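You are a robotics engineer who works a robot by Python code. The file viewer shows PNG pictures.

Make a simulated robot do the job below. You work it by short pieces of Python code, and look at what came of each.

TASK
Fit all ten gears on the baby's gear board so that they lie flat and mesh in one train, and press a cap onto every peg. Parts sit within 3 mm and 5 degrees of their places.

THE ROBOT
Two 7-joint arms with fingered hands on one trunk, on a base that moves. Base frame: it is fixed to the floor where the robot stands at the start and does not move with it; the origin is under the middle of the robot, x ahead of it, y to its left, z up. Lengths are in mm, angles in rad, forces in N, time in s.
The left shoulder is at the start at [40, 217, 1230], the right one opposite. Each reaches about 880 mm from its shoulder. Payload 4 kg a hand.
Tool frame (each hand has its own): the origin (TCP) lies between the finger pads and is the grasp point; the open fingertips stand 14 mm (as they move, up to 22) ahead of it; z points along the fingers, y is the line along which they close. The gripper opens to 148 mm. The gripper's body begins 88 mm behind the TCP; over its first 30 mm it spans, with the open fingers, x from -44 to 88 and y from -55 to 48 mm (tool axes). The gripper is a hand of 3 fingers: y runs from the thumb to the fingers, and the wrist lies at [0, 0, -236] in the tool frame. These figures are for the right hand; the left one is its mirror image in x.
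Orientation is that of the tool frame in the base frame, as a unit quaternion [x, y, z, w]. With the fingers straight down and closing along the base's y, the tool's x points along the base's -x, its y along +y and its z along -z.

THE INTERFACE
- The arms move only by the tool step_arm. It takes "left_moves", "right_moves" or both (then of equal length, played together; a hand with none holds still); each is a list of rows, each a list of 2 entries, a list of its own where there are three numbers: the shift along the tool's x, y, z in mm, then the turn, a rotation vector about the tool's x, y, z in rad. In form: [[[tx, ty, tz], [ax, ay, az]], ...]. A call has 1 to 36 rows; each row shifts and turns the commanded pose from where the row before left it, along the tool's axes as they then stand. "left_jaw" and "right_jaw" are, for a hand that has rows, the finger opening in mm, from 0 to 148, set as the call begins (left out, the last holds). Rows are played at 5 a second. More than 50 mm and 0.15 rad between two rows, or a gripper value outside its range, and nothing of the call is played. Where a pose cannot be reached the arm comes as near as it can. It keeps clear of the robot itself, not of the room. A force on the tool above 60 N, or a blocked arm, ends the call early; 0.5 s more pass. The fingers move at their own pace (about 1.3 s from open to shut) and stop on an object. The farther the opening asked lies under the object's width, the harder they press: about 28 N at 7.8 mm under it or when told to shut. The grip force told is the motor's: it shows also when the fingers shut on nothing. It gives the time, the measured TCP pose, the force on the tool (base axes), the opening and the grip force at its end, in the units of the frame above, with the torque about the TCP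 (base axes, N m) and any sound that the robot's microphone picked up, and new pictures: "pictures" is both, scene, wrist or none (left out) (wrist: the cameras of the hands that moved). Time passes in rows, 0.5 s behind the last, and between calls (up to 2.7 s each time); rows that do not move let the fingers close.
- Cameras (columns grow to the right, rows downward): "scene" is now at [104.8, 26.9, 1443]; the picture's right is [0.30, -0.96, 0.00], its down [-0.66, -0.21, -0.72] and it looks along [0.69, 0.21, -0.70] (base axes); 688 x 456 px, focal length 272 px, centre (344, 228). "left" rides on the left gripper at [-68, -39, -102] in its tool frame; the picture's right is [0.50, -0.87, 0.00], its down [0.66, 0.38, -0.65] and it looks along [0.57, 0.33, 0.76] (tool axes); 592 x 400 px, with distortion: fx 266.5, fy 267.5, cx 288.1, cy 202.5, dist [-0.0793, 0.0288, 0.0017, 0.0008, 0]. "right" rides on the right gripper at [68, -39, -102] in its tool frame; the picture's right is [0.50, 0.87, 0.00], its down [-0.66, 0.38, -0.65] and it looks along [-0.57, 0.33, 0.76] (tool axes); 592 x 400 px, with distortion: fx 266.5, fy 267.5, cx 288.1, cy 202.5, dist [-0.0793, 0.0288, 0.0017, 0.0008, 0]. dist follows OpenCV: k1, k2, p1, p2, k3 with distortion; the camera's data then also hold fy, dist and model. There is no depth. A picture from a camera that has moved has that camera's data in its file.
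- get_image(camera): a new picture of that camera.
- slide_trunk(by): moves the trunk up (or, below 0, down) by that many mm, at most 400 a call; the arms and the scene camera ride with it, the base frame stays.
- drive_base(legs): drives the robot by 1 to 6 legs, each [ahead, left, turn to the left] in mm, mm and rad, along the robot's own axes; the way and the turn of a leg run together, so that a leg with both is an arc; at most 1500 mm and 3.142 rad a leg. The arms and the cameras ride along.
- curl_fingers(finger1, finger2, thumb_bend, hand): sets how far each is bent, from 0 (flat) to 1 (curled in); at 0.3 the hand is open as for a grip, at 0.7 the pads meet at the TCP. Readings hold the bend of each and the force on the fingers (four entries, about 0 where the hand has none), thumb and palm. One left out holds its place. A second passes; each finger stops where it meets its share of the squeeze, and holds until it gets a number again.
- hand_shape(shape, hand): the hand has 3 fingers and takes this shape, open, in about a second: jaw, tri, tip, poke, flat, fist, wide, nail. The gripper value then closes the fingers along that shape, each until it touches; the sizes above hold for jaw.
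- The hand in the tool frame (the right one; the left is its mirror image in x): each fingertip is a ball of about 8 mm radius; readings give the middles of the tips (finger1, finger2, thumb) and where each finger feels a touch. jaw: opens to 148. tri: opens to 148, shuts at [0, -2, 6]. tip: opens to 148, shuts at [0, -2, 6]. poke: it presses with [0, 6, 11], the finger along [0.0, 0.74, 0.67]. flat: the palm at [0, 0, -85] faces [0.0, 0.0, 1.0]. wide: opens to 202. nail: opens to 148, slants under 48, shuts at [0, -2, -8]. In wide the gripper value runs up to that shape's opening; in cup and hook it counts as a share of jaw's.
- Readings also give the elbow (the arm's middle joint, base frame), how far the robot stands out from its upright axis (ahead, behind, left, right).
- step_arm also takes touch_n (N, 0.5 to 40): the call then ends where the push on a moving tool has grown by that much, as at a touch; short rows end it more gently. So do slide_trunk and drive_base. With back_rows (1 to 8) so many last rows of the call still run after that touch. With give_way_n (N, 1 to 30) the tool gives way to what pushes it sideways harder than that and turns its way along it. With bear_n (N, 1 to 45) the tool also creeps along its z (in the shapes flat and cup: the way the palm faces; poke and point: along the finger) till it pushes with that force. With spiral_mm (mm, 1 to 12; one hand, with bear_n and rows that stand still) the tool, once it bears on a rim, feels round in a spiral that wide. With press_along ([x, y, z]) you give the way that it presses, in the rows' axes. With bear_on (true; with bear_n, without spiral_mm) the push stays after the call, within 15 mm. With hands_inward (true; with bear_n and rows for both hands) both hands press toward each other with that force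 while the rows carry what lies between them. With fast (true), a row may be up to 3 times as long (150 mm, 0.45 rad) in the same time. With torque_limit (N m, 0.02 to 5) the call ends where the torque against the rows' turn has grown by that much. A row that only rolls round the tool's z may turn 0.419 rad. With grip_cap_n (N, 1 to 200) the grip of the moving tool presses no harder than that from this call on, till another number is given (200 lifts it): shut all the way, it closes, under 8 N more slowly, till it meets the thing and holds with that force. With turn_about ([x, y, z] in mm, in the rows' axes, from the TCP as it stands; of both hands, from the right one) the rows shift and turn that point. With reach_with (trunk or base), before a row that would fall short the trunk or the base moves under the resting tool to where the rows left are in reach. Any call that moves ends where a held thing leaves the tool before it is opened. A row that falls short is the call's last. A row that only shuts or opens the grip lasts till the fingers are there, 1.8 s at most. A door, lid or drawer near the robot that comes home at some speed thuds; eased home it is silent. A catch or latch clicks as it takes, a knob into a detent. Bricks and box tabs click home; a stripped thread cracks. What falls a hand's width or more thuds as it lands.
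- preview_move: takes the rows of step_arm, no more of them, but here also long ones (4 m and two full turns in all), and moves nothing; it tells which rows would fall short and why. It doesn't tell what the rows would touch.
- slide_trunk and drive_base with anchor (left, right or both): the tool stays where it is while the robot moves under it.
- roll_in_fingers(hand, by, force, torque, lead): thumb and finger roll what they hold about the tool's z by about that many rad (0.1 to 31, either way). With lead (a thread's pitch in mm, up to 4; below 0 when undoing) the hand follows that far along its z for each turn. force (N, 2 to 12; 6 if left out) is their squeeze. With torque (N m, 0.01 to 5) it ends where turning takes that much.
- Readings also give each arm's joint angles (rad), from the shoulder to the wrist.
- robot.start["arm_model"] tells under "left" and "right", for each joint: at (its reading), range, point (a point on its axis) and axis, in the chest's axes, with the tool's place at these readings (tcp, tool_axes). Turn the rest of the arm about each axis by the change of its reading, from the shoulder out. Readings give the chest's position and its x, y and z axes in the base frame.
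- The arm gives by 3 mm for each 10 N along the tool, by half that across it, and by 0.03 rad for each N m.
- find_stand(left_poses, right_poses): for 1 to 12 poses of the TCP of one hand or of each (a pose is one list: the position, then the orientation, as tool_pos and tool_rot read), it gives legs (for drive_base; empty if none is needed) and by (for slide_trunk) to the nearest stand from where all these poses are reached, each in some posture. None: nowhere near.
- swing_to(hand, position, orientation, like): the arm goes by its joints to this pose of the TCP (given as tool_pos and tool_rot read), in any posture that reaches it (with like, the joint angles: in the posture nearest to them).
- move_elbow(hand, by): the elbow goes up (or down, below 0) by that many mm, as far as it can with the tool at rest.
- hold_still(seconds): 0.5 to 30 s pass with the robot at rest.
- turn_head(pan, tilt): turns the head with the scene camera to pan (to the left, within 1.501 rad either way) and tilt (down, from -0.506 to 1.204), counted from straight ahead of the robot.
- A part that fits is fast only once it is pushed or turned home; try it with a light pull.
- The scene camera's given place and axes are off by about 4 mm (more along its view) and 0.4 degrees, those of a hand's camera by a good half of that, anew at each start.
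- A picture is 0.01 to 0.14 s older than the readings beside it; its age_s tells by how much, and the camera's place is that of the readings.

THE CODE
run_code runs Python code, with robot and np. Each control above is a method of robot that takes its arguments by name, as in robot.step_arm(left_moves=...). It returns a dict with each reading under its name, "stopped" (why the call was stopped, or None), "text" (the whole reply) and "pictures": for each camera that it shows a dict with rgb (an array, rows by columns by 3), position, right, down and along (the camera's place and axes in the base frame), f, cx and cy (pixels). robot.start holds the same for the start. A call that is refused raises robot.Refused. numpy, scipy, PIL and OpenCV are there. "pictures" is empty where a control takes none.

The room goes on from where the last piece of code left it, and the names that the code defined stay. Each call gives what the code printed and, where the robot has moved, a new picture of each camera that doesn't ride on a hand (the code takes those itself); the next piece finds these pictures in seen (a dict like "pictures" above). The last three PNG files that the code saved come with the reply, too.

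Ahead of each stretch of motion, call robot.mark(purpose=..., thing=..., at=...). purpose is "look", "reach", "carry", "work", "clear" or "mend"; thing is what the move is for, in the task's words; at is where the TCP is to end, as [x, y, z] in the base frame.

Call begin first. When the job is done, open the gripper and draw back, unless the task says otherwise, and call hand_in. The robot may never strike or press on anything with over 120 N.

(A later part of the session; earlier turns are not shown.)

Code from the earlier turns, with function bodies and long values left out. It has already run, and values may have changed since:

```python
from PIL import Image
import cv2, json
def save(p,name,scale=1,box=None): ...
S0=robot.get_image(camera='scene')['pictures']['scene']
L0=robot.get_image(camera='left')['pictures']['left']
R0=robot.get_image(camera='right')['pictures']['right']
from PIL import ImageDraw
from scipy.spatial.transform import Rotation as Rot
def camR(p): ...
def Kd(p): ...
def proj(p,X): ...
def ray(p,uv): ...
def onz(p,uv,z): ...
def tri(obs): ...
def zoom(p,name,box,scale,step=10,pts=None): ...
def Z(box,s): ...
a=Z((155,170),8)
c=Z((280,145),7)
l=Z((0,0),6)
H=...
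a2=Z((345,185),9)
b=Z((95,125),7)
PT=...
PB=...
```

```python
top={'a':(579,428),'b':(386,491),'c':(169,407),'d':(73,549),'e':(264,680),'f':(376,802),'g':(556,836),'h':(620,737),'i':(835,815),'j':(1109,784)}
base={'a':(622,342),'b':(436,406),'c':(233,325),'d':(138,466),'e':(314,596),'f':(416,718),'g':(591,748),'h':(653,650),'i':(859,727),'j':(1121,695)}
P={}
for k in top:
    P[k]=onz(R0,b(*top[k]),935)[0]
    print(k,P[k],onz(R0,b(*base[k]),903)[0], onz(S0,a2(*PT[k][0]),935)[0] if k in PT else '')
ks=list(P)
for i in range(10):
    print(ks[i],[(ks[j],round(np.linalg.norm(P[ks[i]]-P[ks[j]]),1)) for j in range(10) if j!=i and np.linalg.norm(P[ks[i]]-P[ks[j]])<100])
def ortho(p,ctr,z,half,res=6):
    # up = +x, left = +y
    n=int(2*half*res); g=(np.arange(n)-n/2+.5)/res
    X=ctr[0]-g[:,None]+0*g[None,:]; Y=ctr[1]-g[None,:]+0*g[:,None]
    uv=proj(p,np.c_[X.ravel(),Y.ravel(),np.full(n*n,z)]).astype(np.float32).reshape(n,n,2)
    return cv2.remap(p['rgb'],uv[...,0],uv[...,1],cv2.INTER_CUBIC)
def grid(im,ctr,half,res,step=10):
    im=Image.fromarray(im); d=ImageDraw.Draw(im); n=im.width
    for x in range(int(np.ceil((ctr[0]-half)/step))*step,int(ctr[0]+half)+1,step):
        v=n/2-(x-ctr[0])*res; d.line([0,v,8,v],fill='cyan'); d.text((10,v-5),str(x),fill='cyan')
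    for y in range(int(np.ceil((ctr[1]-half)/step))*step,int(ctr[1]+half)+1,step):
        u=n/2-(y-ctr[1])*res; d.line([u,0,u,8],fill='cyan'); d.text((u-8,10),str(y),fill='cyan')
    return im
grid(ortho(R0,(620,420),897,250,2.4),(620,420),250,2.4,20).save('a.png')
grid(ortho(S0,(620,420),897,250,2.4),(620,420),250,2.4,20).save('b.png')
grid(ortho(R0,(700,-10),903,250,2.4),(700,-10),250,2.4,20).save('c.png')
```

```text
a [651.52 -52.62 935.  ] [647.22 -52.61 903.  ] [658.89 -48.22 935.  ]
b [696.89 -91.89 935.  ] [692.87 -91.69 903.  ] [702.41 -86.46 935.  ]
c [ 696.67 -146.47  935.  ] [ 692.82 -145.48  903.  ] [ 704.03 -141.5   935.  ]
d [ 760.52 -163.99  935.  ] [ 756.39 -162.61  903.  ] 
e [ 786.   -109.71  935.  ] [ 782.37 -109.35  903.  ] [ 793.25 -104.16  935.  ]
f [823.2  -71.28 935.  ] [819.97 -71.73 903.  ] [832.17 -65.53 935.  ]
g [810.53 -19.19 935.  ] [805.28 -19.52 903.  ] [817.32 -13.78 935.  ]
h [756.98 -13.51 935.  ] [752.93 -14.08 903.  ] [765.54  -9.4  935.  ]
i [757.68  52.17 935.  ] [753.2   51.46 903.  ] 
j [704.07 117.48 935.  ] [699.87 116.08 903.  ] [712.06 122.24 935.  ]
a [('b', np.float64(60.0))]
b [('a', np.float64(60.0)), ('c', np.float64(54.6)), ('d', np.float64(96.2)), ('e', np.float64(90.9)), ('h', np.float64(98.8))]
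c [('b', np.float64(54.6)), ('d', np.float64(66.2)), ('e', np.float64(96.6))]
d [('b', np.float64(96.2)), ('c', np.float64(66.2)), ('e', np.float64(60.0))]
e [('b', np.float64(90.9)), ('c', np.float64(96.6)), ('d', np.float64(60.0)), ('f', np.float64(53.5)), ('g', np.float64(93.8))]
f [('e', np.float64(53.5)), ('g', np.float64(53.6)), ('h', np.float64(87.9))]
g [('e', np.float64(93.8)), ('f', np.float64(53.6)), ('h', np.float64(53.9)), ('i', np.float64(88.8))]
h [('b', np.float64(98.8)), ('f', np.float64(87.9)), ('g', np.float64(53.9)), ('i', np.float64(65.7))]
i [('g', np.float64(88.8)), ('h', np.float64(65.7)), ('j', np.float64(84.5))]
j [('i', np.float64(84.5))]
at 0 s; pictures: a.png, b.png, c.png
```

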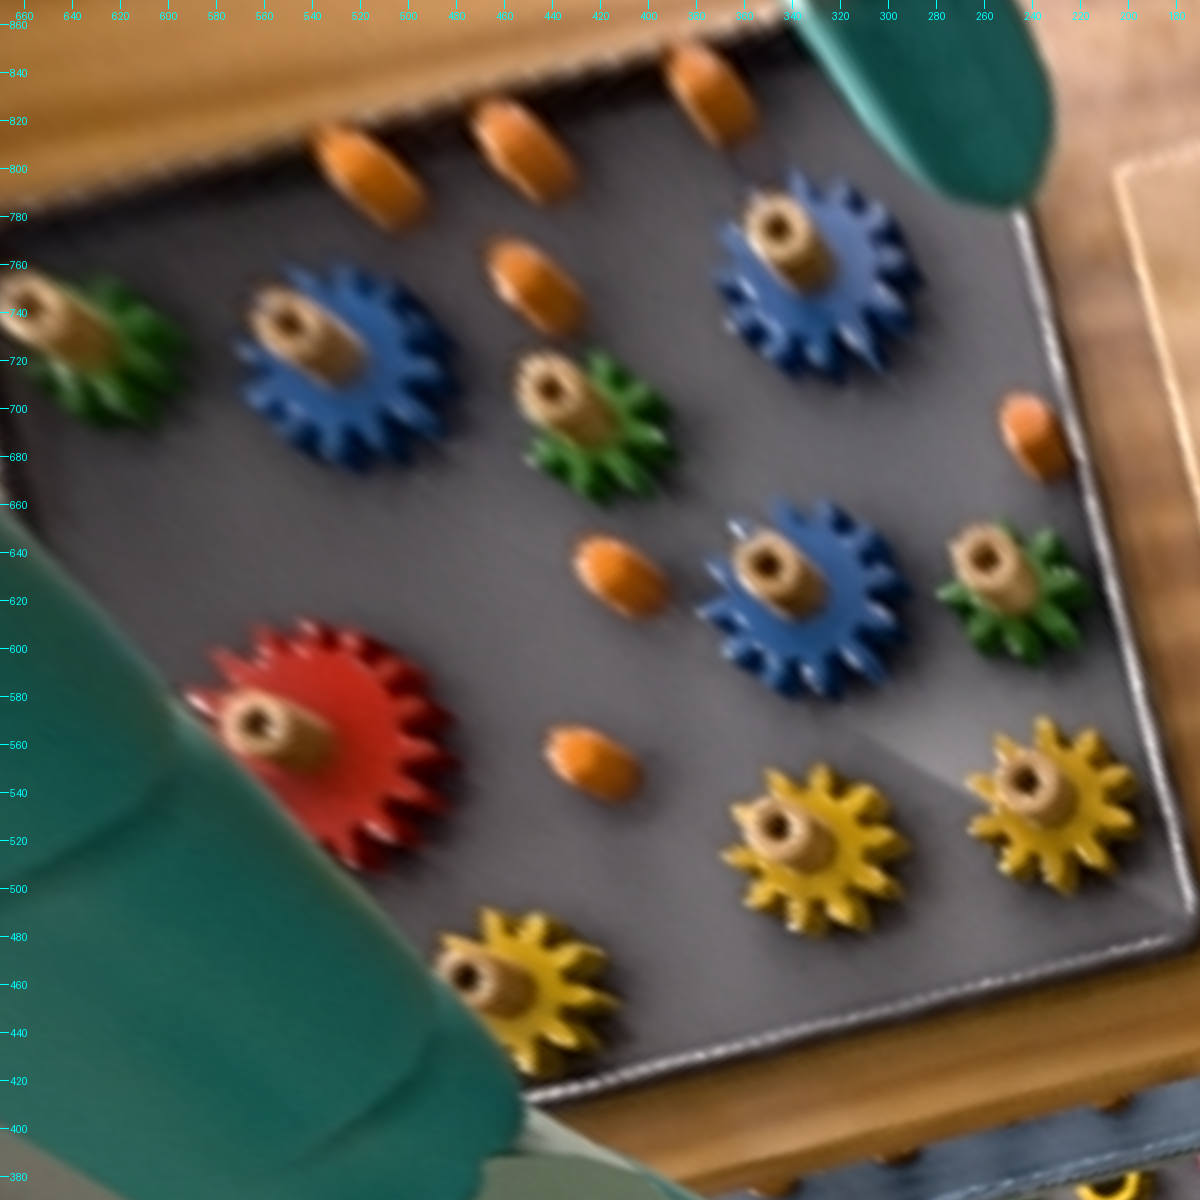

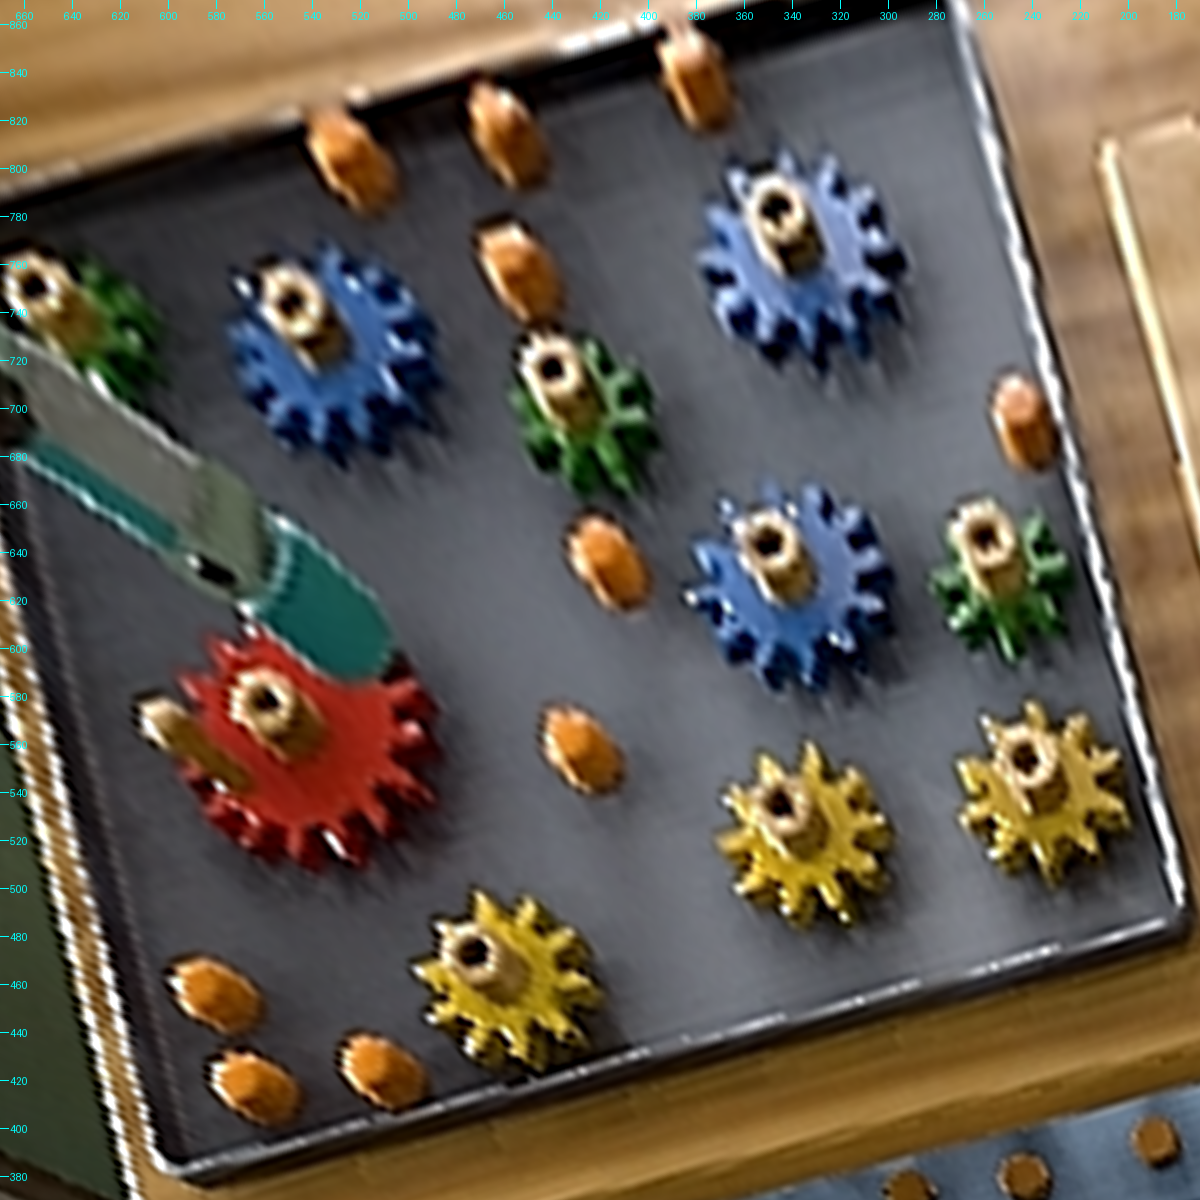

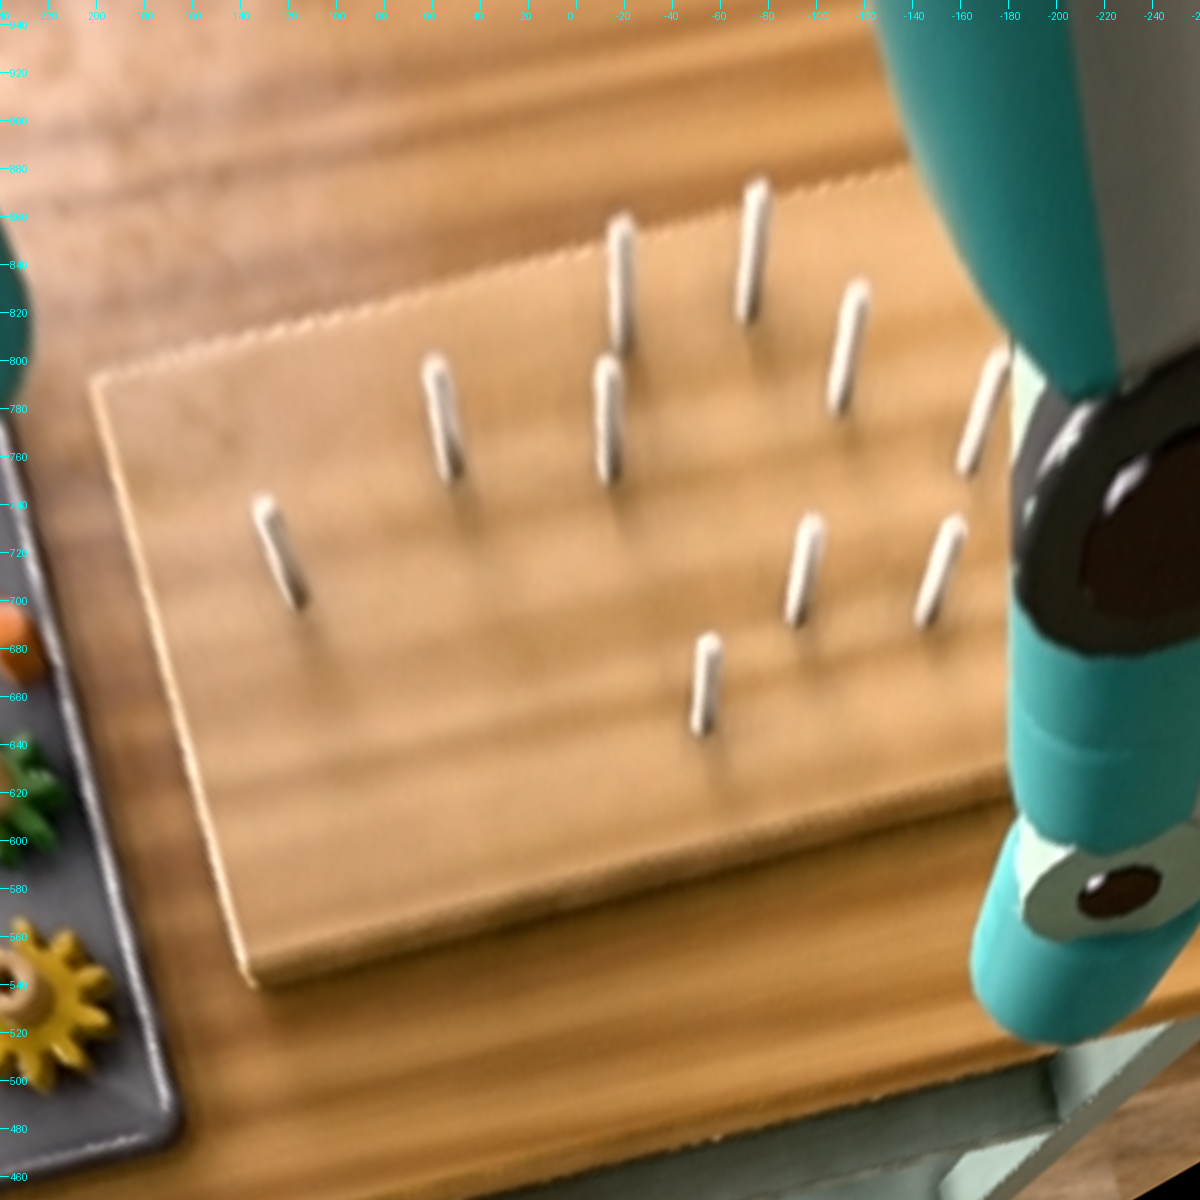

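```python
save(L0,'a.png',3,(300,0,592,400))
for z in (100,200,300):
    print(z,[onz(L0,(u/2,v/2),z)[0][:2].round() for u,v in [(730,0),(700,70),(698,130),(712,190),(750,235),(800,255),(828,258)]])
# table front edge
print(onz(S0,[(143,282),(545,299)],885), onz(L0,[(173.5,156),(312,0)],885))
G={k:onz(R0,c(*r),911)[0]*.5+.5*onz(S0,a(*s),911)[0] for k,(s,r) in H.items()}
capS={'c1':(371,720),'c2':(220,697),'c3':(260,603),'c4':(815,494),'c5':(947,361),'c6':(1430,354),'c7':(1004,162),'c8':(909,75),'c9':(1052,87),'c10':(1239,88)}
C={k:onz(S0,a(*v),897)[0] for k,v in capS.items()}
for k,v in {**G,**C}.items(): print(k,v)
def qdown(yaw): return (Rot.from_euler('z',yaw)*Rot.from_quat([0,1,0,0])).as_quat()
pts=[G['G3'],C['c8'],C['c10'],C['c2'],C['c3'],G['Y1'],P['f'],P['d'],P['c'],P['a'],P['j']]
for yaw in (0,-1,-2,1):
    poses=[list(map(float,p))+list(map(float,qdown(yaw))) for p in pts]
    r=robot.find_stand(left_poses=poses); print(yaw,r['text'])
```

```text
100 [array([251., 120.]), array([173., 210.]), array([ 74., 255.]), array([-55., 275.]), array([-195.,  236.]), array([-302.,  147.]), array([-342.,   90.])]
200 [array([267., 138.]), array([196., 220.]), array([105., 262.]), array([-13., 280.]), array([-142.,  244.]), array([-239.,  163.]), array([-276.,  111.])]
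300 [array([283., 157.]), array([218., 231.]), array([136., 268.]), array([ 28., 285.]), array([-88., 253.]), array([-176.,  179.]), array([-209.,  132.])]
[[ 329.01  610.07  885.  ]
 [ 566.96 -319.02  885.  ]] [[332.16 614.35 885.  ]
 [404.51 318.86 885.  ]]
Y1 [539.31 234.84 911.  ]
Y2 [520.26 334.81 911.  ]
Y3 [460.52 459.2  911.  ]
G1 [628.92 251.01 911.  ]
B1 [626.22 338.59 911.  ]
B2 [761.85 335.49 911.  ]
G2 [696.75 426.6  911.  ]
B3 [723.91 531.77 911.  ]
G3 [730.36 636.19 911.  ]
R [562.27 543.53 911.  ]
c1 [423.38 510.64 897.  ]
c2 [416.99 563.79 897.  ]
c3 [455.21 579.88 897.  ]
c4 [557.2  427.46 897.  ]
c5 [635.59 416.59 897.  ]
c6 [693.58 242.78 897.  ]
c7 [756.97 453.88 897.  ]
c8 [803.19 523.61 897.  ]
c9 [813.42 459.03 897.  ]
c10 [837.01 380.2  897.  ]
0 legs: [[150.0, 150.0, 0.0], [0.0, 0.0, -1.047]]
by: -300.0
-1 legs: [[150.0, 150.0, 0.0], [0.0, 0.0, -1.047]]
by: -300.0
-2 legs: [[150.0, 150.0, 0.0], [0.0, 0.0, -1.047]]
by: -300.0
1 legs: [[150.0, 150.0, 0.0], [0.0, 0.0, -1.047]]
by: -300.0
at 0 s; pictures: scene, a.png
```

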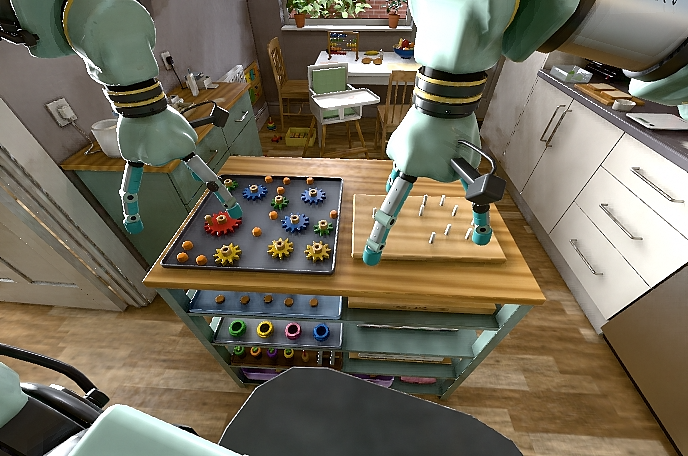

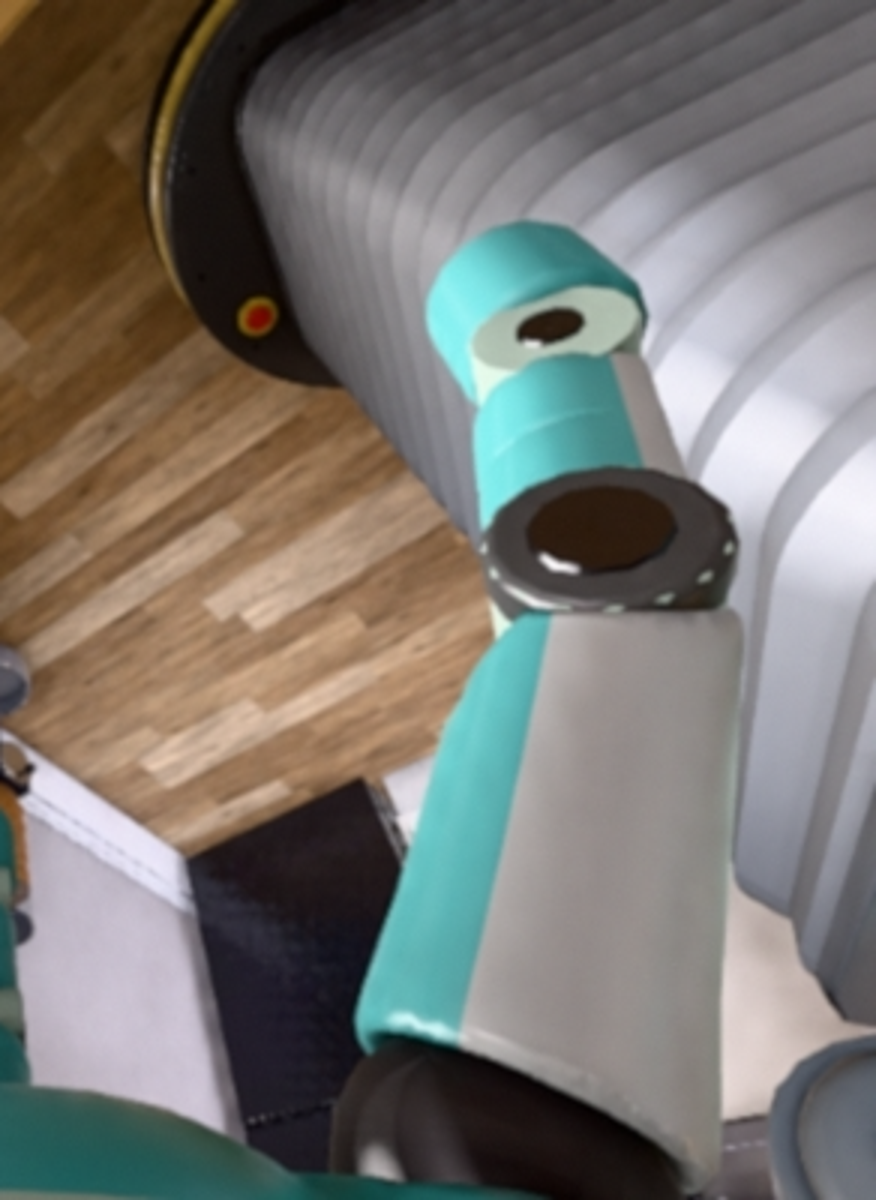

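```python
AM=robot.start['arm_model']
def fk(q,hand='left',full=False):
    m=AM[hand]; T=np.eye(4); pts=[];axs=[]
    for i in range(7):
        ax=np.array(m['axis'][i]);ax=ax/np.linalg.norm(ax);pt=np.array(m['point'][i])
        pts.append(T[:3,:3]@pt+T[:3,3]); axs.append(T[:3,:3]@ax)
        R=Rot.from_rotvec(ax*(q[i]-m['at'][i])).as_matrix(); A=np.eye(4);A[:3,:3]=R;A[:3,3]=pt-R@pt; T=T@A
    p=T[:3,:3]@np.array(m['tcp'])+T[:3,3]; Rm=np.array(m['tool_axes']).T
    u,s,vt=np.linalg.svd(Rm); R=T[:3,:3]@(u@vt)
    return (p,R,np.array(pts),np.array(axs)) if full else (p,R)
def ik(p,R,q0,hand='left',iters=60,qref=None):
    q=np.array(q0,float); rg=np.array(AM[hand]['range'])
    for it in range(iters):
        pp,RR,pts,axs=fk(q,hand,True)
        e=np.r_[(p-pp)/300,Rot.from_matrix(R@RR.T).as_rotvec()]
        J=np.vstack([np.cross(axs,pp-pts).T/300,axs.T])
        Ji=J.T@np.linalg.inv(J@J.T+1e-3*np.eye(6))
        dq=Ji@e
        mid=rg.mean(1); half=(rg[:,1]-rg[:,0])/2
        if it<iters-15: dq+=(np.eye(7)-np.linalg.pinv(J)@J)@(-0.3*((q-mid)/half)**5)
        n=np.abs(dq).max(); 
        if n>.3: dq*=.3/n
        q=np.clip(q+dq,rg[:,0]+.02,rg[:,1]-.02)
    pp,RR,pts,axs=fk(q,hand,True)
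    return q,np.linalg.norm(p-pp),np.linalg.norm(Rot.from_matrix(R@RR.T).as_rotvec()),pts
def Rdown(yaw): return Rot.from_quat(qdown(yaw)).as_matrix()
q0=np.array(AM['left']['at'])
names=['G3','c8','c10','c2','c3','Y1','f','d','c','a','j']
th=0.2508; nu=np.array([np.cos(th),np.sin(th)]); nv=np.array([-np.sin(th),np.cos(th)])
for k,p in zip(names,pts): print(k,round(p[:2]@nu),round(p[:2]@nv))
def test(u,v,hd,zc,yawrel,verbose=True):
    bxy=u*nu+v*nv; Rz=Rot.from_euler('z',hd).as_matrix(); ch=np.r_[bxy,zc]+Rz@np.array([4.3,0,0])
    sh=ch+Rz@np.array(AM['left']['point'][1]); print('base',bxy,'shoulder',sh)
    for k,p in zip(names,pts):
        d=p-sh; az=np.arctan2(d[1],d[0])
        q,e,er,ps=ik(Rz.T@(p-ch),Rz.T@Rdown(az+yawrel),q0)
        print(k,round(np.hypot(*d[:2])),q,round(e,1),round(er,3),'elbow',(ch+Rz@ps[3]).round())
test(160,-50,-0.75,1150,0)
```

```text
G3 865 435
c8 908 308
c10 905 161
c2 544 443
c3 585 449
Y1 581 94
f 780 -273
d 696 -348
c 639 -315
a 618 -213
j 711 -61
base [167.4   -8.73] shoulder [ 342.73  121.23 1151.3 ]
G3 645 [ 1.28  1.8  -1.85  0.31 -1.56  1.77 -1.97] 0.0 0.0 elbow [ 550.  423. 1159.]
c8 611 [ 0.56  1.85 -1.37  0.85 -1.22  1.41 -1.63] 0.0 0.0 elbow [ 564.  407. 1216.]
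c10 558 [ 0.28  1.88 -0.92  1.25 -1.41  1.31 -1.33] 0.0 0.0 elbow [ 580.  386. 1241.]
c2 449 [ 0.66  2.53 -2.31  1.81 -0.49  0.57 -1.42] 0.0 0.0 elbow [ 356.  419. 1364.]
c3 472 [ 0.72  2.5  -2.21  1.71 -0.68  0.69 -1.34] 0.0 0.0 elbow [ 359.  430. 1348.]
Y1 227 [ 0.78  2.31 -1.34  2.49 -1.98  1.11 -0.14] 72.4 0.173 elbow [ 429.  438. 1315.]
f 518 [-0.95  2.38  0.49  1.48 -1.35  1.25 -1.23] 0.0 0.0 elbow [ 681.  137. 1291.]
d 506 [-1.04  2.52  0.68  1.54 -1.42  1.27 -1.17] 0.0 0.0 elbow [ 679.   76. 1288.]
c 444 [-0.96  2.48  0.68  1.83 -1.51  1.21 -0.96] 0.0 0.0 elbow [ 675.   98. 1304.]
a 354 [-0.75  2.3   0.5   2.2  -1.64  1.15 -0.66] 0.0 0.0 elbow [ 662.  184. 1319.]
j 361 [-0.04  2.   -0.27  2.17 -1.72  1.28 -0.69] 0.0 0.0 elbow [ 596.  343. 1295.]
at 0 s; pictures: none, as the robot has not moved
```

```python
for q4 in (0.035,0.2,0.4,0.6,2.2,2.4,2.51):
    q=q0.copy();q[3]=q4; _,_,ps,_=fk(q,full=True); print(q4,np.linalg.norm(ps[5]-ps[1]).round())
allp={**G,**C,**P}
def test(u,v,hd,zc,yawrel,keys,dz=0):
    bxy=u*nu+v*nv; Rz=Rot.from_euler('z',hd).as_matrix(); ch=np.r_[bxy,zc]+Rz@np.array([4.3,0,0])
    sh=ch+Rz@np.array(AM['left']['point'][1]); print('base',bxy,'shoulder',sh)
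    for k in keys:
        p=allp[k]+[0,0,dz]
        d=p-sh; az=np.arctan2(d[1],d[0])
        q,e,er,ps=ik(Rz.T@(p-ch),Rz.T@Rdown(az+yawrel),q0)
        print(k,round(np.hypot(*d[:2])),round(az,2),q,round(e,1),round(er,3),'elbow',(ch+Rz@ps[3]).round())
test(75,-60,-0.7,1230,0,['R','B1','Y1','G1','Y2','G2','B2','Y3','j','i','h','g','f','e','d','c'])
test(160,-20,-0.7,1230,0,['G3','B3','c1','c2','c3','c4','c5','c6','c7','c8','c9','c10','j','i','h','g','f','e','d','c','b','a'])
```

```text
0.035 644.0
0.2 646.0
0.4 642.0
0.6 633.0
2.2 354.0
2.4 300.0
2.51 270.0
base [ 87.54 -39.51] shoulder [ 256.16   99.05 1231.3 ]
R 540 0.97 [ 0.92  2.09 -1.92  1.33 -1.14  0.98 -1.26] 0.0 0.0 elbow [ 369.  437. 1318.]
B1 441 0.57 [ 0.41  2.01 -1.29  1.81 -1.45  0.82 -0.79] 0.0 0.0 elbow [ 444.  390. 1352.]
Y1 314 0.45 [ 0.35  2.03 -1.2   2.31 -1.99  0.8  -0.15] 0.0 0.0 elbow [ 446.  382. 1365.]
G1 403 0.39 [ 0.23  1.95 -0.99  1.97 -1.68  0.89 -0.61] 0.0 0.0 elbow [ 473.  372. 1345.]
Y2 354 0.73 [ 0.4   2.16 -1.52  2.16 -1.66  0.51 -0.28] 0.0 0.0 elbow [ 409.  387. 1398.]
G2 549 0.64 [ 0.45  1.85 -1.3   1.27 -1.25  1.07 -1.27] 0.0 0.0 elbow [ 468.  390. 1302.]
B2 558 0.44 [ 0.1   1.69 -0.64  1.21 -1.62  1.32 -1.28] 0.0 0.0 elbow [ 508.  364. 1259.]
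Y3 414 1.05 [ 0.65  2.27 -1.95  1.93 -1.14  0.47 -0.78] 0.0 0.0 elbow [ 341.  415. 1396.]
j 448 0.04 [-0.6   1.99  0.01  1.8  -1.59  1.05 -0.84] 0.0 0.0 elbow [ 554.  284. 1337.]
i 504 -0.09 [-0.92  2.2   0.22  1.54 -1.3   0.99 -1.1 ] 0.0 0.0 elbow [ 591.  197. 1343.]
h 513 -0.22 [-1.03  2.32  0.33  1.49 -1.26  1.   -1.14] 0.0 0.0 elbow [ 603.  146. 1340.]
g 567 -0.21 [-1.13  2.41  0.34  1.18 -1.06  1.09 -1.41] 12.6 0.022 elbow [ 610.  111. 1325.]
f 592 -0.29 [-1.13  2.54  0.33  1.02 -0.94  1.14 -1.56] 62.7 0.102 elbow [ 605.   64. 1337.]
e 569 -0.38 [-1.13  2.55  0.42  1.17 -1.06  1.09 -1.42] 42.8 0.075 elbow [ 604.   60. 1339.]
d 569 -0.48 [-1.13  2.55  0.54  1.19 -1.17  1.13 -1.38] 67.7 0.132 elbow [ 603.   58. 1341.]
c 504 -0.51 [-1.13  2.54  0.55  1.54 -1.34  1.02 -1.09] 6.9 0.012 elbow [ 603.   58. 1341.]
base [159.96  20.33] shoulder [ 328.57  158.89 1231.3 ]
G3 624 0.87 [ 0.57  1.72 -1.85  0.64 -0.7   1.28 -1.81] 0.0 0.0 elbow [ 547.  452. 1250.]
B3 543 0.76 [ 0.58  1.93 -1.56  1.3  -1.12  0.99 -1.28] 0.0 0.0 elbow [ 513.  464. 1317.]
c1 364 1.31 [ 0.65  2.33 -2.27  2.11 -1.14  0.12 -0.52] 0.0 0.0 elbow [ 388.  475. 1407.]
c2 414 1.36 [ 0.81  2.4  -2.32  1.91 -0.93  0.35 -0.9 ] 0.0 0.0 elbow [ 344.  488. 1392.]
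c3 440 1.28 [ 0.85  2.37 -2.23  1.81 -1.    0.49 -0.94] 0.0 0.0 elbow [ 353.  494. 1378.]
c4 353 0.87 [ 0.33  2.17 -1.68  2.15 -1.64  0.28 -0.15] 0.0 0.0 elbow [ 485.  443. 1402.]
c5 401 0.7 [ 0.4   2.08 -1.49  1.97 -1.46  0.57 -0.57] 0.0 0.0 elbow [ 498.  451. 1373.]
c6 375 0.23 [-0.02  1.87 -0.66  2.07 -1.87  0.98 -0.49] 0.0 0.0 elbow [ 576.  414. 1320.]
c7 520 0.6 [ 0.41  1.87 -1.28  1.42 -1.29  0.97 -1.13] 0.0 0.0 elbow [ 540.  448. 1309.]
c8 599 0.66 [ 0.41  1.7  -1.23  0.9  -1.25  1.25 -1.52] 0.0 0.0 elbow [ 566.  437. 1252.]
c9 570 0.55 [ 0.31  1.72 -1.03  1.12 -1.4   1.21 -1.34] 0.0 0.0 elbow [ 568.  434. 1264.]
c10 555 0.41 [ 0.1   1.63 -0.58  1.22 -1.71  1.35 -1.26] 0.0 0.0 elbow [ 583.  423. 1240.]
j 378 -0.11 [-0.66  2.08  0.09  2.09 -1.75  0.98 -0.56] 0.0 0.0 elbow [ 636.  316. 1355.]
i 442 -0.24 [-0.91  2.26  0.29  1.83 -1.5   0.93 -0.82] 0.0 0.0 elbow [ 664.  238. 1357.]
h 462 -0.38 [-1.03  2.39  0.43  1.74 -1.45  0.96 -0.91] 0.0 0.0 elbow [ 674.  182. 1352.]
g 514 -0.35 [-1.1   2.43  0.45  1.49 -1.3   1.02 -1.14] 0.0 0.0 elbow [ 679.  163. 1337.]
f 546 -0.44 [-1.13  2.55  0.48  1.31 -1.17  1.06 -1.29] 27.1 0.05 elbow [ 676.  119. 1340.]
e 530 -0.53 [-1.13  2.55  0.58  1.4  -1.3   1.07 -1.2 ] 38.1 0.079 elbow [ 675.  117. 1342.]
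d 539 -0.64 [-1.13  2.55  0.7   1.38 -1.37  1.13 -1.21] 81.5 0.171 elbow [ 674.  115. 1345.]
c 478 -0.69 [-1.13  2.55  0.73  1.67 -1.53  1.08 -0.96] 43.7 0.101 elbow [ 674.  114. 1346.]
b 446 -0.6 [-1.11  2.53  0.61  1.81 -1.55  1.   -0.83] 0.0 0.0 elbow [ 675.  124. 1347.]
a 386 -0.58 [-1.04  2.46  0.55  2.06 -1.7   0.95 -0.59] 0.0 0.0 elbow [ 672.  153. 1359.]
at 0 s; pictures: none, as the robot has not moved
```

```python
rg=np.array(AM['left']['range'])
def solve_all(p,R,n=60,hand='left'):
    rs=np.random.RandomState(0); out=[]
    for i in range(n):
        q,e,er,ps=ik(p,R,rs.uniform(rg[:,0],rg[:,1]),hand,iters=80)
        if e<.5 and er<.005 and not any(np.abs(q-o[0]).max()<.5 for o in out): out.append((q,ps[3]))
    return out
def chest(u,v,hd,zc=1230):
    bxy=u*nu+v*nv; Rz=Rot.from_euler('z',hd).as_matrix(); return np.r_[bxy,zc]+Rz@np.array([4.3,0,0]),Rz
ch,Rz=chest(75,-60,-0.7)
for k in ('R','f'):
    print(k)
    for q,el in solve_all(Rz.T@(allp[k]-ch),Rz.T@Rdown(0.3)): print(q,(ch+Rz@el).round())
```

```text
R
[ 1.15  2.13 -1.92  1.33 -1.42  1.14 -1.87] [ 343.  450. 1292.]
[ 1.46  1.11  1.89  1.33 -1.1  -1.61  0.61] [ 579.  271. 1208.]
[ 0.72  2.06 -1.9   1.33 -0.88  0.87 -2.03] [ 393.  423. 1334.]
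[-0.92  0.84  1.45  1.33  1.89 -2.29  2.39] [ 311.  434. 1094.]
[ 2.76  1.19  1.51  1.33  0.43  0.88 -2.91] [ 511.  342. 1333.]
[-0.59  1.95 -1.56  1.33 -2.05 -0.96  0.61] [ 527.  328. 1321.]
[1.04 1.04 1.92 1.33 1.2  1.98 2.66] [ 570.  264. 1141.]
[-0.67  0.82  1.53  1.33  2.81  2.64 -2.83] [ 336.  409. 1053.]
[ 1.43  2.19 -1.89  1.33  2.16 -1.39  2.05] [ 315.  460. 1248.]
[ 2.46  2.32 -1.61  1.33  2.84  2.63 -2.81] [ 335.  410. 1054.]
f
[ 1.55  0.83 -1.77  1.   -1.96  1.65 -0.91] [ 622.  116. 1220.]
[ 1.48 -0.02  1.62  1.    1.06  1.79 -2.11] [ 549. -118. 1197.]
[ 1.5  -0.02  1.66  1.   -1.02 -1.76  2.13] [ 550. -118. 1202.]
[ 1.14  0.74 -0.8   1.    1.82 -2.2  -2.86] [ 609.  104. 1132.]
[ 0.99  0.46 -0.02  1.    2.27  2.71 -1.98] [ 582.   34. 1077.]
at 0 s; pictures: none, as the robot has not moved
```

```python
ST={'r':robot.start}
LOG=[]
def upd(r):
    ST['r']=r; LOG.append({k:v for k,v in r.items() if k not in('pictures','text')}); return r
def show(r=None):
    r=r or ST['r']
    Rm=Rot.from_quat(r['left_tool_rot']).as_matrix()
    print('t',r['time_s'],'stop',r['stopped'],'pos',np.array(r['left_tool_pos']),'yaw',round(np.arctan2(-Rm[0,1],Rm[1,1]),3),'tilt',(Rm[:2,2]*1000).round(),'F',np.array(r['left_contact_force']),'open',r['left_opening'],'grip',r['left_grasp_force'],'q',np.array(r['left_joint angles']),'elb',np.round(r['left_elbow']))
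robot.mark(purpose='reach',thing='red gear',at=[562,543,907])
r=upd(robot.drive_base(legs=[[98,-8,-0.7]])); print(r['text'])
r=upd(robot.turn_head(pan=0.98,tilt=0.85)); 
S1=r['pictures']['scene']
L1=robot.get_image(camera='left')['pictures']['left']; R1=robot.get_image(camera='right')['pictures']['right']
ST1=r
show(); print(r['left_tool_pos'],r['left_tool_rot'],L1['position'])
save(L1,'l.png',2); save(R1,'r.png',2); save(S1,'s.png',2)
```

```text
time_s: 2.4
left_tool_pos: [604.3, 15.0, 1165.0]
left_tool_rot: [0.342, 0.94, -0.001, -0.002]
left_contact_force: [0.1, 0.4, 0.2]
left_torque: [0.01, 0.0, 0.0]
left_opening: 147.8
left_grasp_force: 0.0
left_shape: jaw
left_bend: [0.3, 0.3, 0.3]
left_finger forces: [0.0, 0.1, 0.0, 0.0, 0.0, 0.0]
left_fingertips: [[-70.4, 41.0, 5.7], [70.9, 41.3, 5.6], [0.2, -81.8, 6.2]]
left_joint angles: [-0.188, 2.264, 0.269, 2.039, -1.395, 1.548, -1.484]
left_elbow: [490.8, 265.1, 1461.0]
right_tool_pos: [390.7, -270.7, 1200.8]
right_tool_rot: [0.342, 0.94, -0.001, 0.0]
right_contact_force: [0.4, 0.8, -0.2]
right_torque: [0.02, 0.01, -0.01]
right_opening: 147.8
right_grasp_force: 0.1
right_shape: jaw
right_bend: [0.3, 0.3, 0.3]
right_finger forces: [0.0, 0.0, 0.1, 0.1, 0.1, 0.0]
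right_fingertips: [[71.1, 41.3, 6.1], [-70.7, 41.0, 5.1], [0.3, -81.9, 6.9]]
right_joint angles: [1.95, 0.188, -1.347, 1.766, -1.922, 2.21, 2.456]
right_elbow: [210.4, -475.1, 1370.8]
trunk travel left (down, up): [-400.0, 106.0]
robot x, y, heading: [84.0, -36.8, -0.694]
stands out: [464.0, 276.0, 577.0, 311.0]
chest position: [90.7, -38.4, 1229.1]
chest axes: [[0.7671, -0.6415, -0.0028], [0.6415, 0.7671, -0.0023], [0.0036, 0.0, 1.0]]
head pan, tilt: [0.3, 0.764]
t 3.9 stop None pos [ 604.5   13.8 1164.6] yaw -0.698 tilt [-2.  1.] F [ 0.1  0.  -0.8] open 147.8 grip 0.0 q [-0.19  2.27  0.27  2.04 -1.39  1.55 -1.48] elb [ 491.  265. 1461.]
[604.5, 13.8, 1164.6] [0.342, 0.94, 0.0, -0.001] [ 632.1  -60.8 1266.2]
at 4 s; pictures: scene, l.png, r.png, s.png
```

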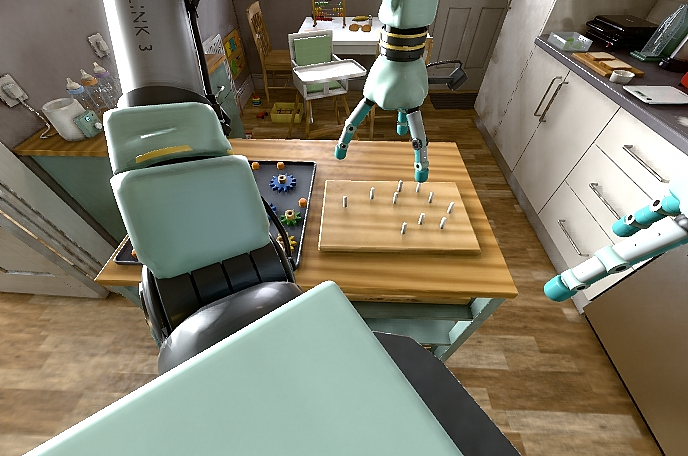

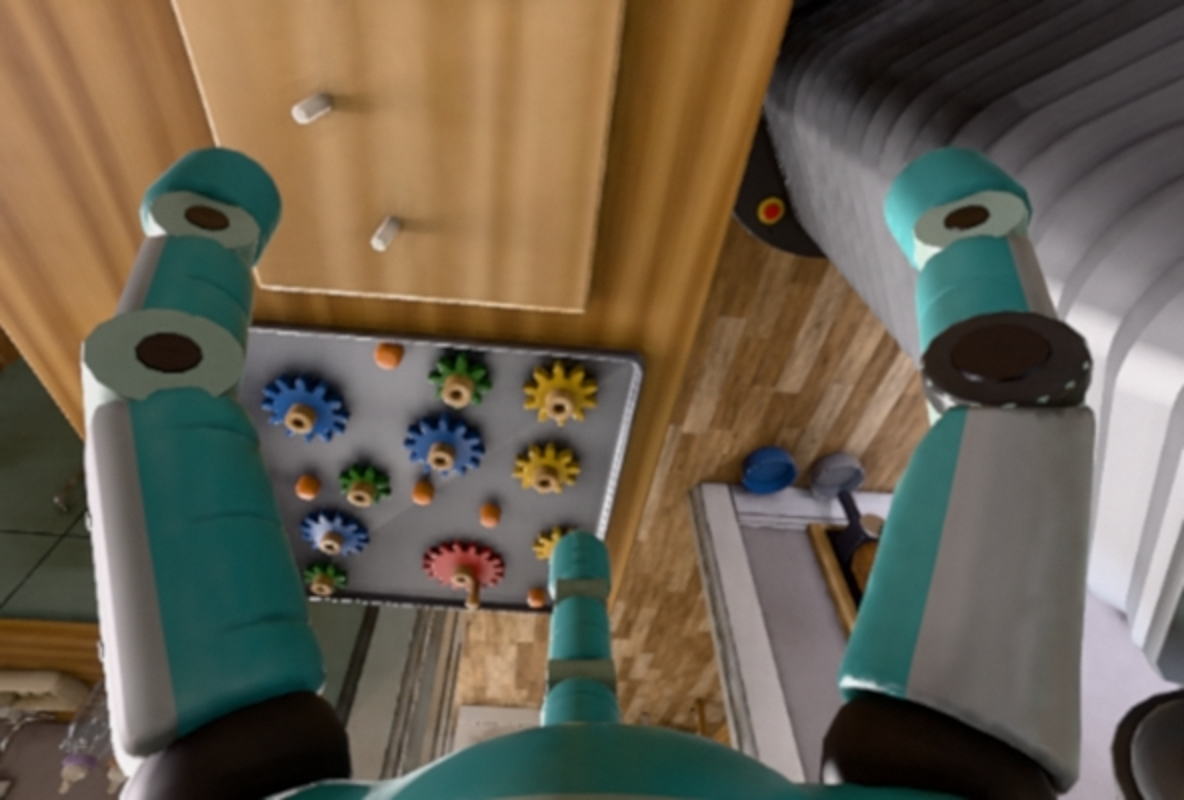

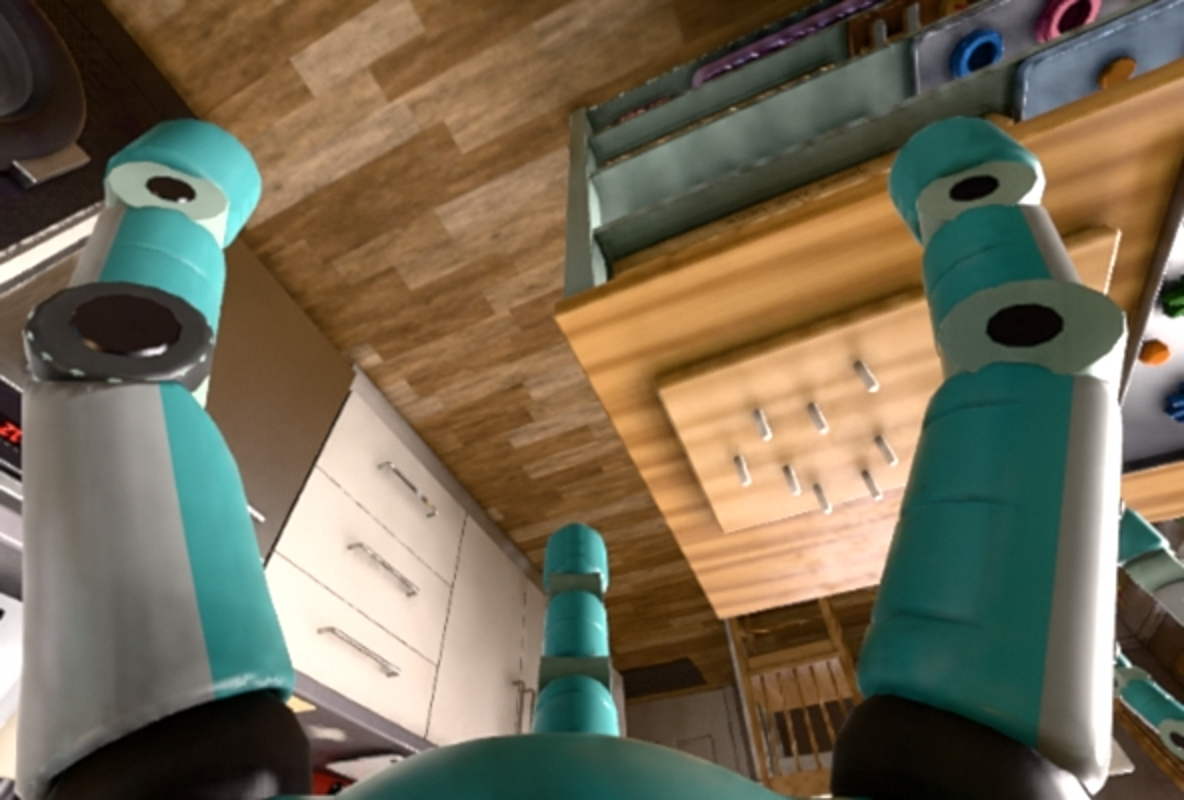

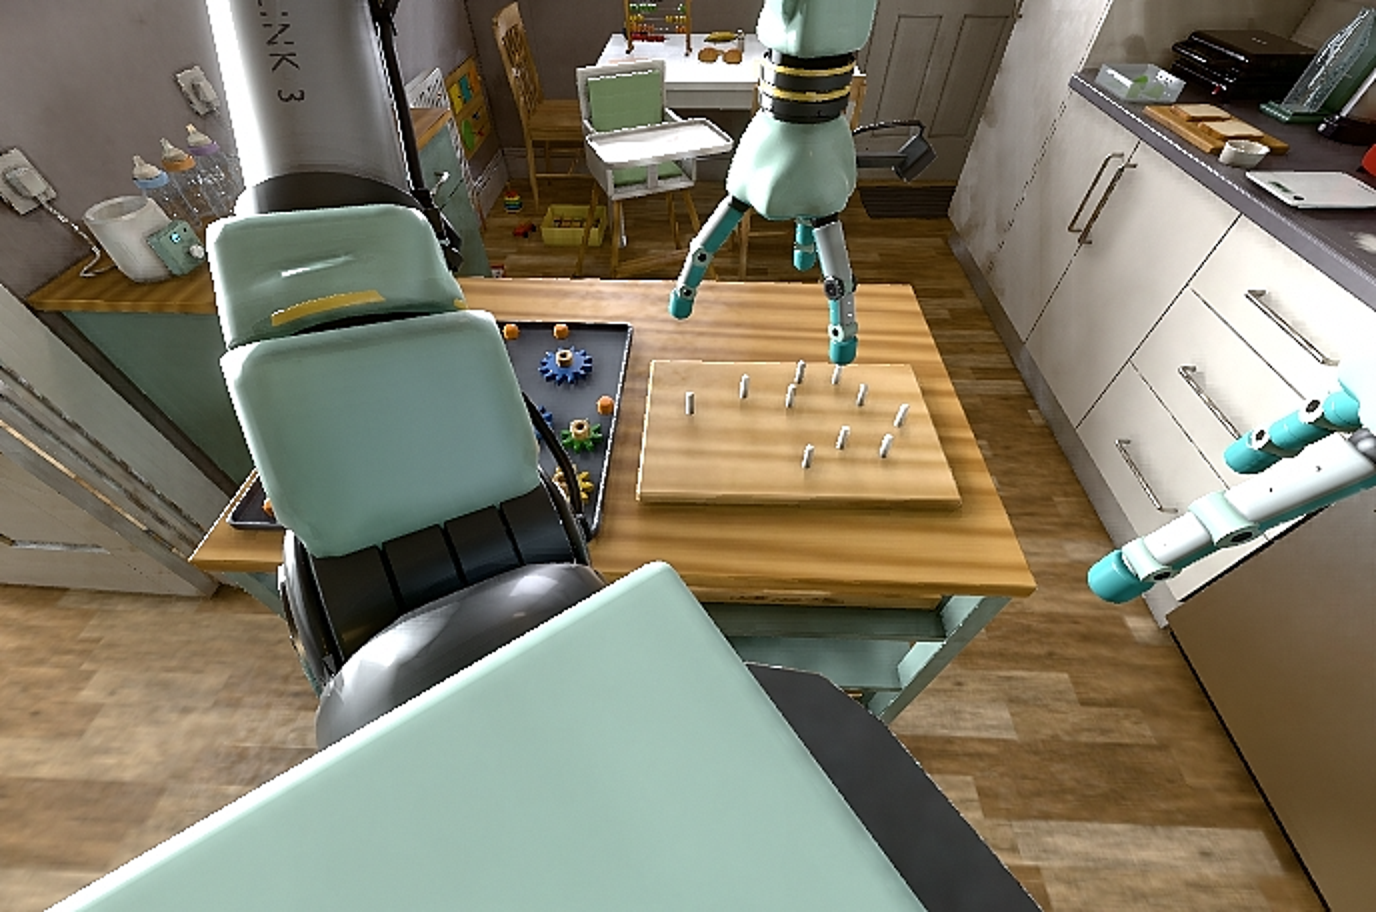

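```python
import pickle
def cur():
    r=ST['r']; return np.array(r['left_tool_pos'],float),Rot.from_quat(r['left_tool_rot'])
def yaw_of(R):
    m=R.as_matrix(); return np.arctan2(-m[0,1],m[1,1])
def RD(yaw): return Rot.from_quat(qdown(yaw))
def rounded(W,rad=35):
    W=[np.array(w,float) for w in W]; out=[W[0]]
    for i in range(1,len(W)-1):
        a_,b_,c_=W[i-1],W[i],W[i+1]; la,lc=np.linalg.norm(a_-b_),np.linalg.norm(c_-b_)
        ra=min(rad,la*(.7 if i==1 else .5)); rc=min(rad,lc*(.7 if i==len(W)-2 else .5))
        p0=b_+(a_-b_)/max(la,1e-6)*ra; p2=b_+(c_-b_)/max(lc,1e-6)*rc
        for t in np.linspace(0,1,12): out.append((1-t)**2*p0+2*t*(1-t)*b_+t*t*p2)
    out.append(W[-1]); return np.array(out)
def plan(way,R1=None,start=None,vmax=44,acc=14,rad=40,turn=(0,1),wmax=.13,nmin=1):
    p0,R0_=start or cur()
    if R1 is None: R1=R0_
    Q=rounded([p0]+list(way),rad); s=np.r_[0,np.cumsum(np.linalg.norm(np.diff(Q,axis=0),axis=1))]; Ltot=s[-1]
    rv=(R1*R0_.inv()).as_rotvec()
    for n in range(nmin,60):
        i=np.arange(n); w=np.minimum(np.minimum((i+.7)*acc,(n-i-.3)*acc),vmax)
        if w.sum()<Ltot: continue
        f=np.cumsum(w)/w.sum()
        g=np.clip((f-turn[0])/(turn[1]-turn[0]),0,1)
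        if np.abs(np.diff(np.r_[0,g])).max()*np.linalg.norm(rv)<=wmax: break
    poses=[(np.array([np.interp(x*Ltot,s,Q[:,k]) for k in range(3)]),Rot.from_rotvec(rv*y)*R0_) for x,y in zip(f,g)]
    return torows(poses,(p0,R0_)),poses
def torows(poses,start):
    p,R=start; rows=[]
    for p1,R1 in poses:
        rows.append([[float(x) for x in R.inv().apply(p1-p)],[float(x) for x in (R.inv()*R1).as_rotvec()]]); p,R=p1,R1
    return rows
PICS=[]
def step(rows,jaw=None,pic=True,tag='',**kw):
    args=dict(left_moves=rows,**kw)
    if jaw is not None: args['left_jaw']=float(jaw)
    if pic: args['pictures']='wrist'
    r=upd(robot.step_arm(**args)); show(r)
    extra=[l for l in r['text'].split('\n') if not l.startswith(('left_','right_','time_s','trunk travel','robot x','stands out','chest','head pan'))]
    if extra: print('   >>',extra)
    if pic:
        p=dict(r['pictures']['left']); p['tp']=np.array(r['left_tool_pos'],float); p['tR']=Rot.from_quat(r['left_tool_rot']); p['tag']=tag; p['tips']=np.array(r['left_fingertips']); PICS.append(p); print('   pic',len(PICS)-1,tag)
    return r
def go(way,yaw=None,jaw=None,pic=True,tag='',kw={},**pk):
    rows,_=plan(way,None if yaw is None else RD(yaw),**pk); return step(rows,jaw,pic,tag,**kw)
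for p,r in ((L0,robot.start),(L1,ST1)):
    p['tp']=np.array(r['left_tool_pos'],float); p['tR']=Rot.from_quat(r['left_tool_rot']); p['tag']='start'; PICS.append(p)
    print(p['tR'].inv().apply(p['position']-p['tp']), p['tR'].inv().apply(camR(p)).round(4).tolist())
rows,poses=plan([[600,250,1100],[562,543,1010]],RD(.47),rad=150); print(len(rows))
print(robot.preview_move(left_moves=rows)['text'])
def longrows(lst): return torows([(np.array(p,float),RD(y)) for p,y in lst],cur())
print(robot.preview_move(left_moves=longrows([([600,250,1100],0),([562,543,1010],.47),([562,543,907],.47),([562,543,980],.47),([704,117,980],.2),([704,117,920],.2),([704,117,980],.2),([520,334,980],.2),([520,334,907],.2),([520,334,980],.2),([823,-71,980],0),([823,-71,920],0),([760,-164,980],0),([760,-164,920],0)]))['text'])
```

```text
[ -68.5   -39.6  -102.42] [[0.5011, -0.8654, 0.0005], [0.6539, 0.3783, -0.6552], [0.5668, 0.3286, 0.7555]]
[ -68.89  -39.49 -101.7 ] [[0.4989, -0.8667, -0.0007], [0.6557, 0.3779, -0.6537], [0.5668, 0.3256, 0.7568]]
16
every row is in reach
left fingertips at the last pose, as now bent (base frame): [[605.0, 611.0, 1005.0], [479.0, 547.0, 1005.0], [598.0, 470.0, 1005.0]]
every row is in reach
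left fingertips at the last pose, as now bent (base frame): [[830.0, -123.0, 916.0], [688.0, -123.0, 916.0], [760.0, -246.0, 916.0]]
at 4 s; pictures: scene
```

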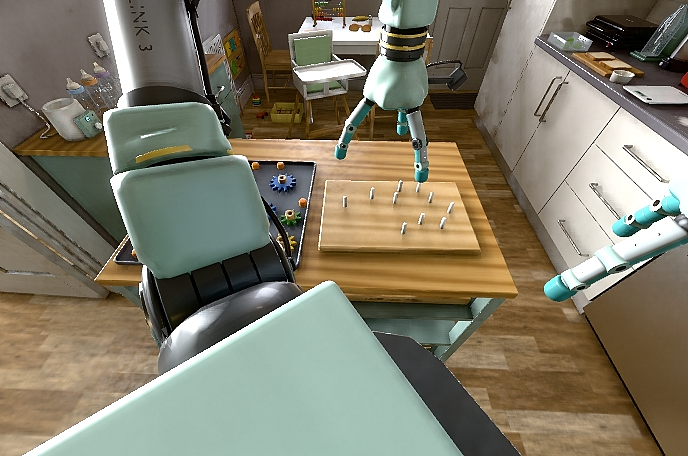

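```python
robot.mark(purpose='reach',thing='red gear',at=[562,543,907])
r=go([[600,250,1100],[562,543,985]],.47,jaw=46,rad=150,tag='R hover')
print(r['left_fingertips'])
save(PICS[-1],'l.png',2.5)
```

```text
t 8.2 stop None pos [561.9 541.3 987.9] yaw 0.471 tilt [ 4. -1.] F [-0.1 -0.3  0.1] open 44.4 grip 0.0 q [ 1.01  2.24 -1.68  1.4  -1.46  1.31 -1.74] elb [ 318.  446. 1335.]
   >> ["left joints allow a turn about the tool's z of: [1.222, -4.887]"]
   pic 2 R hover
[[-26.9, 14.9, 6.4], [27.2, 14.8, 5.8], [-0.2, -31.2, 6.2]]
at 8 s; pictures: scene, l.png
```

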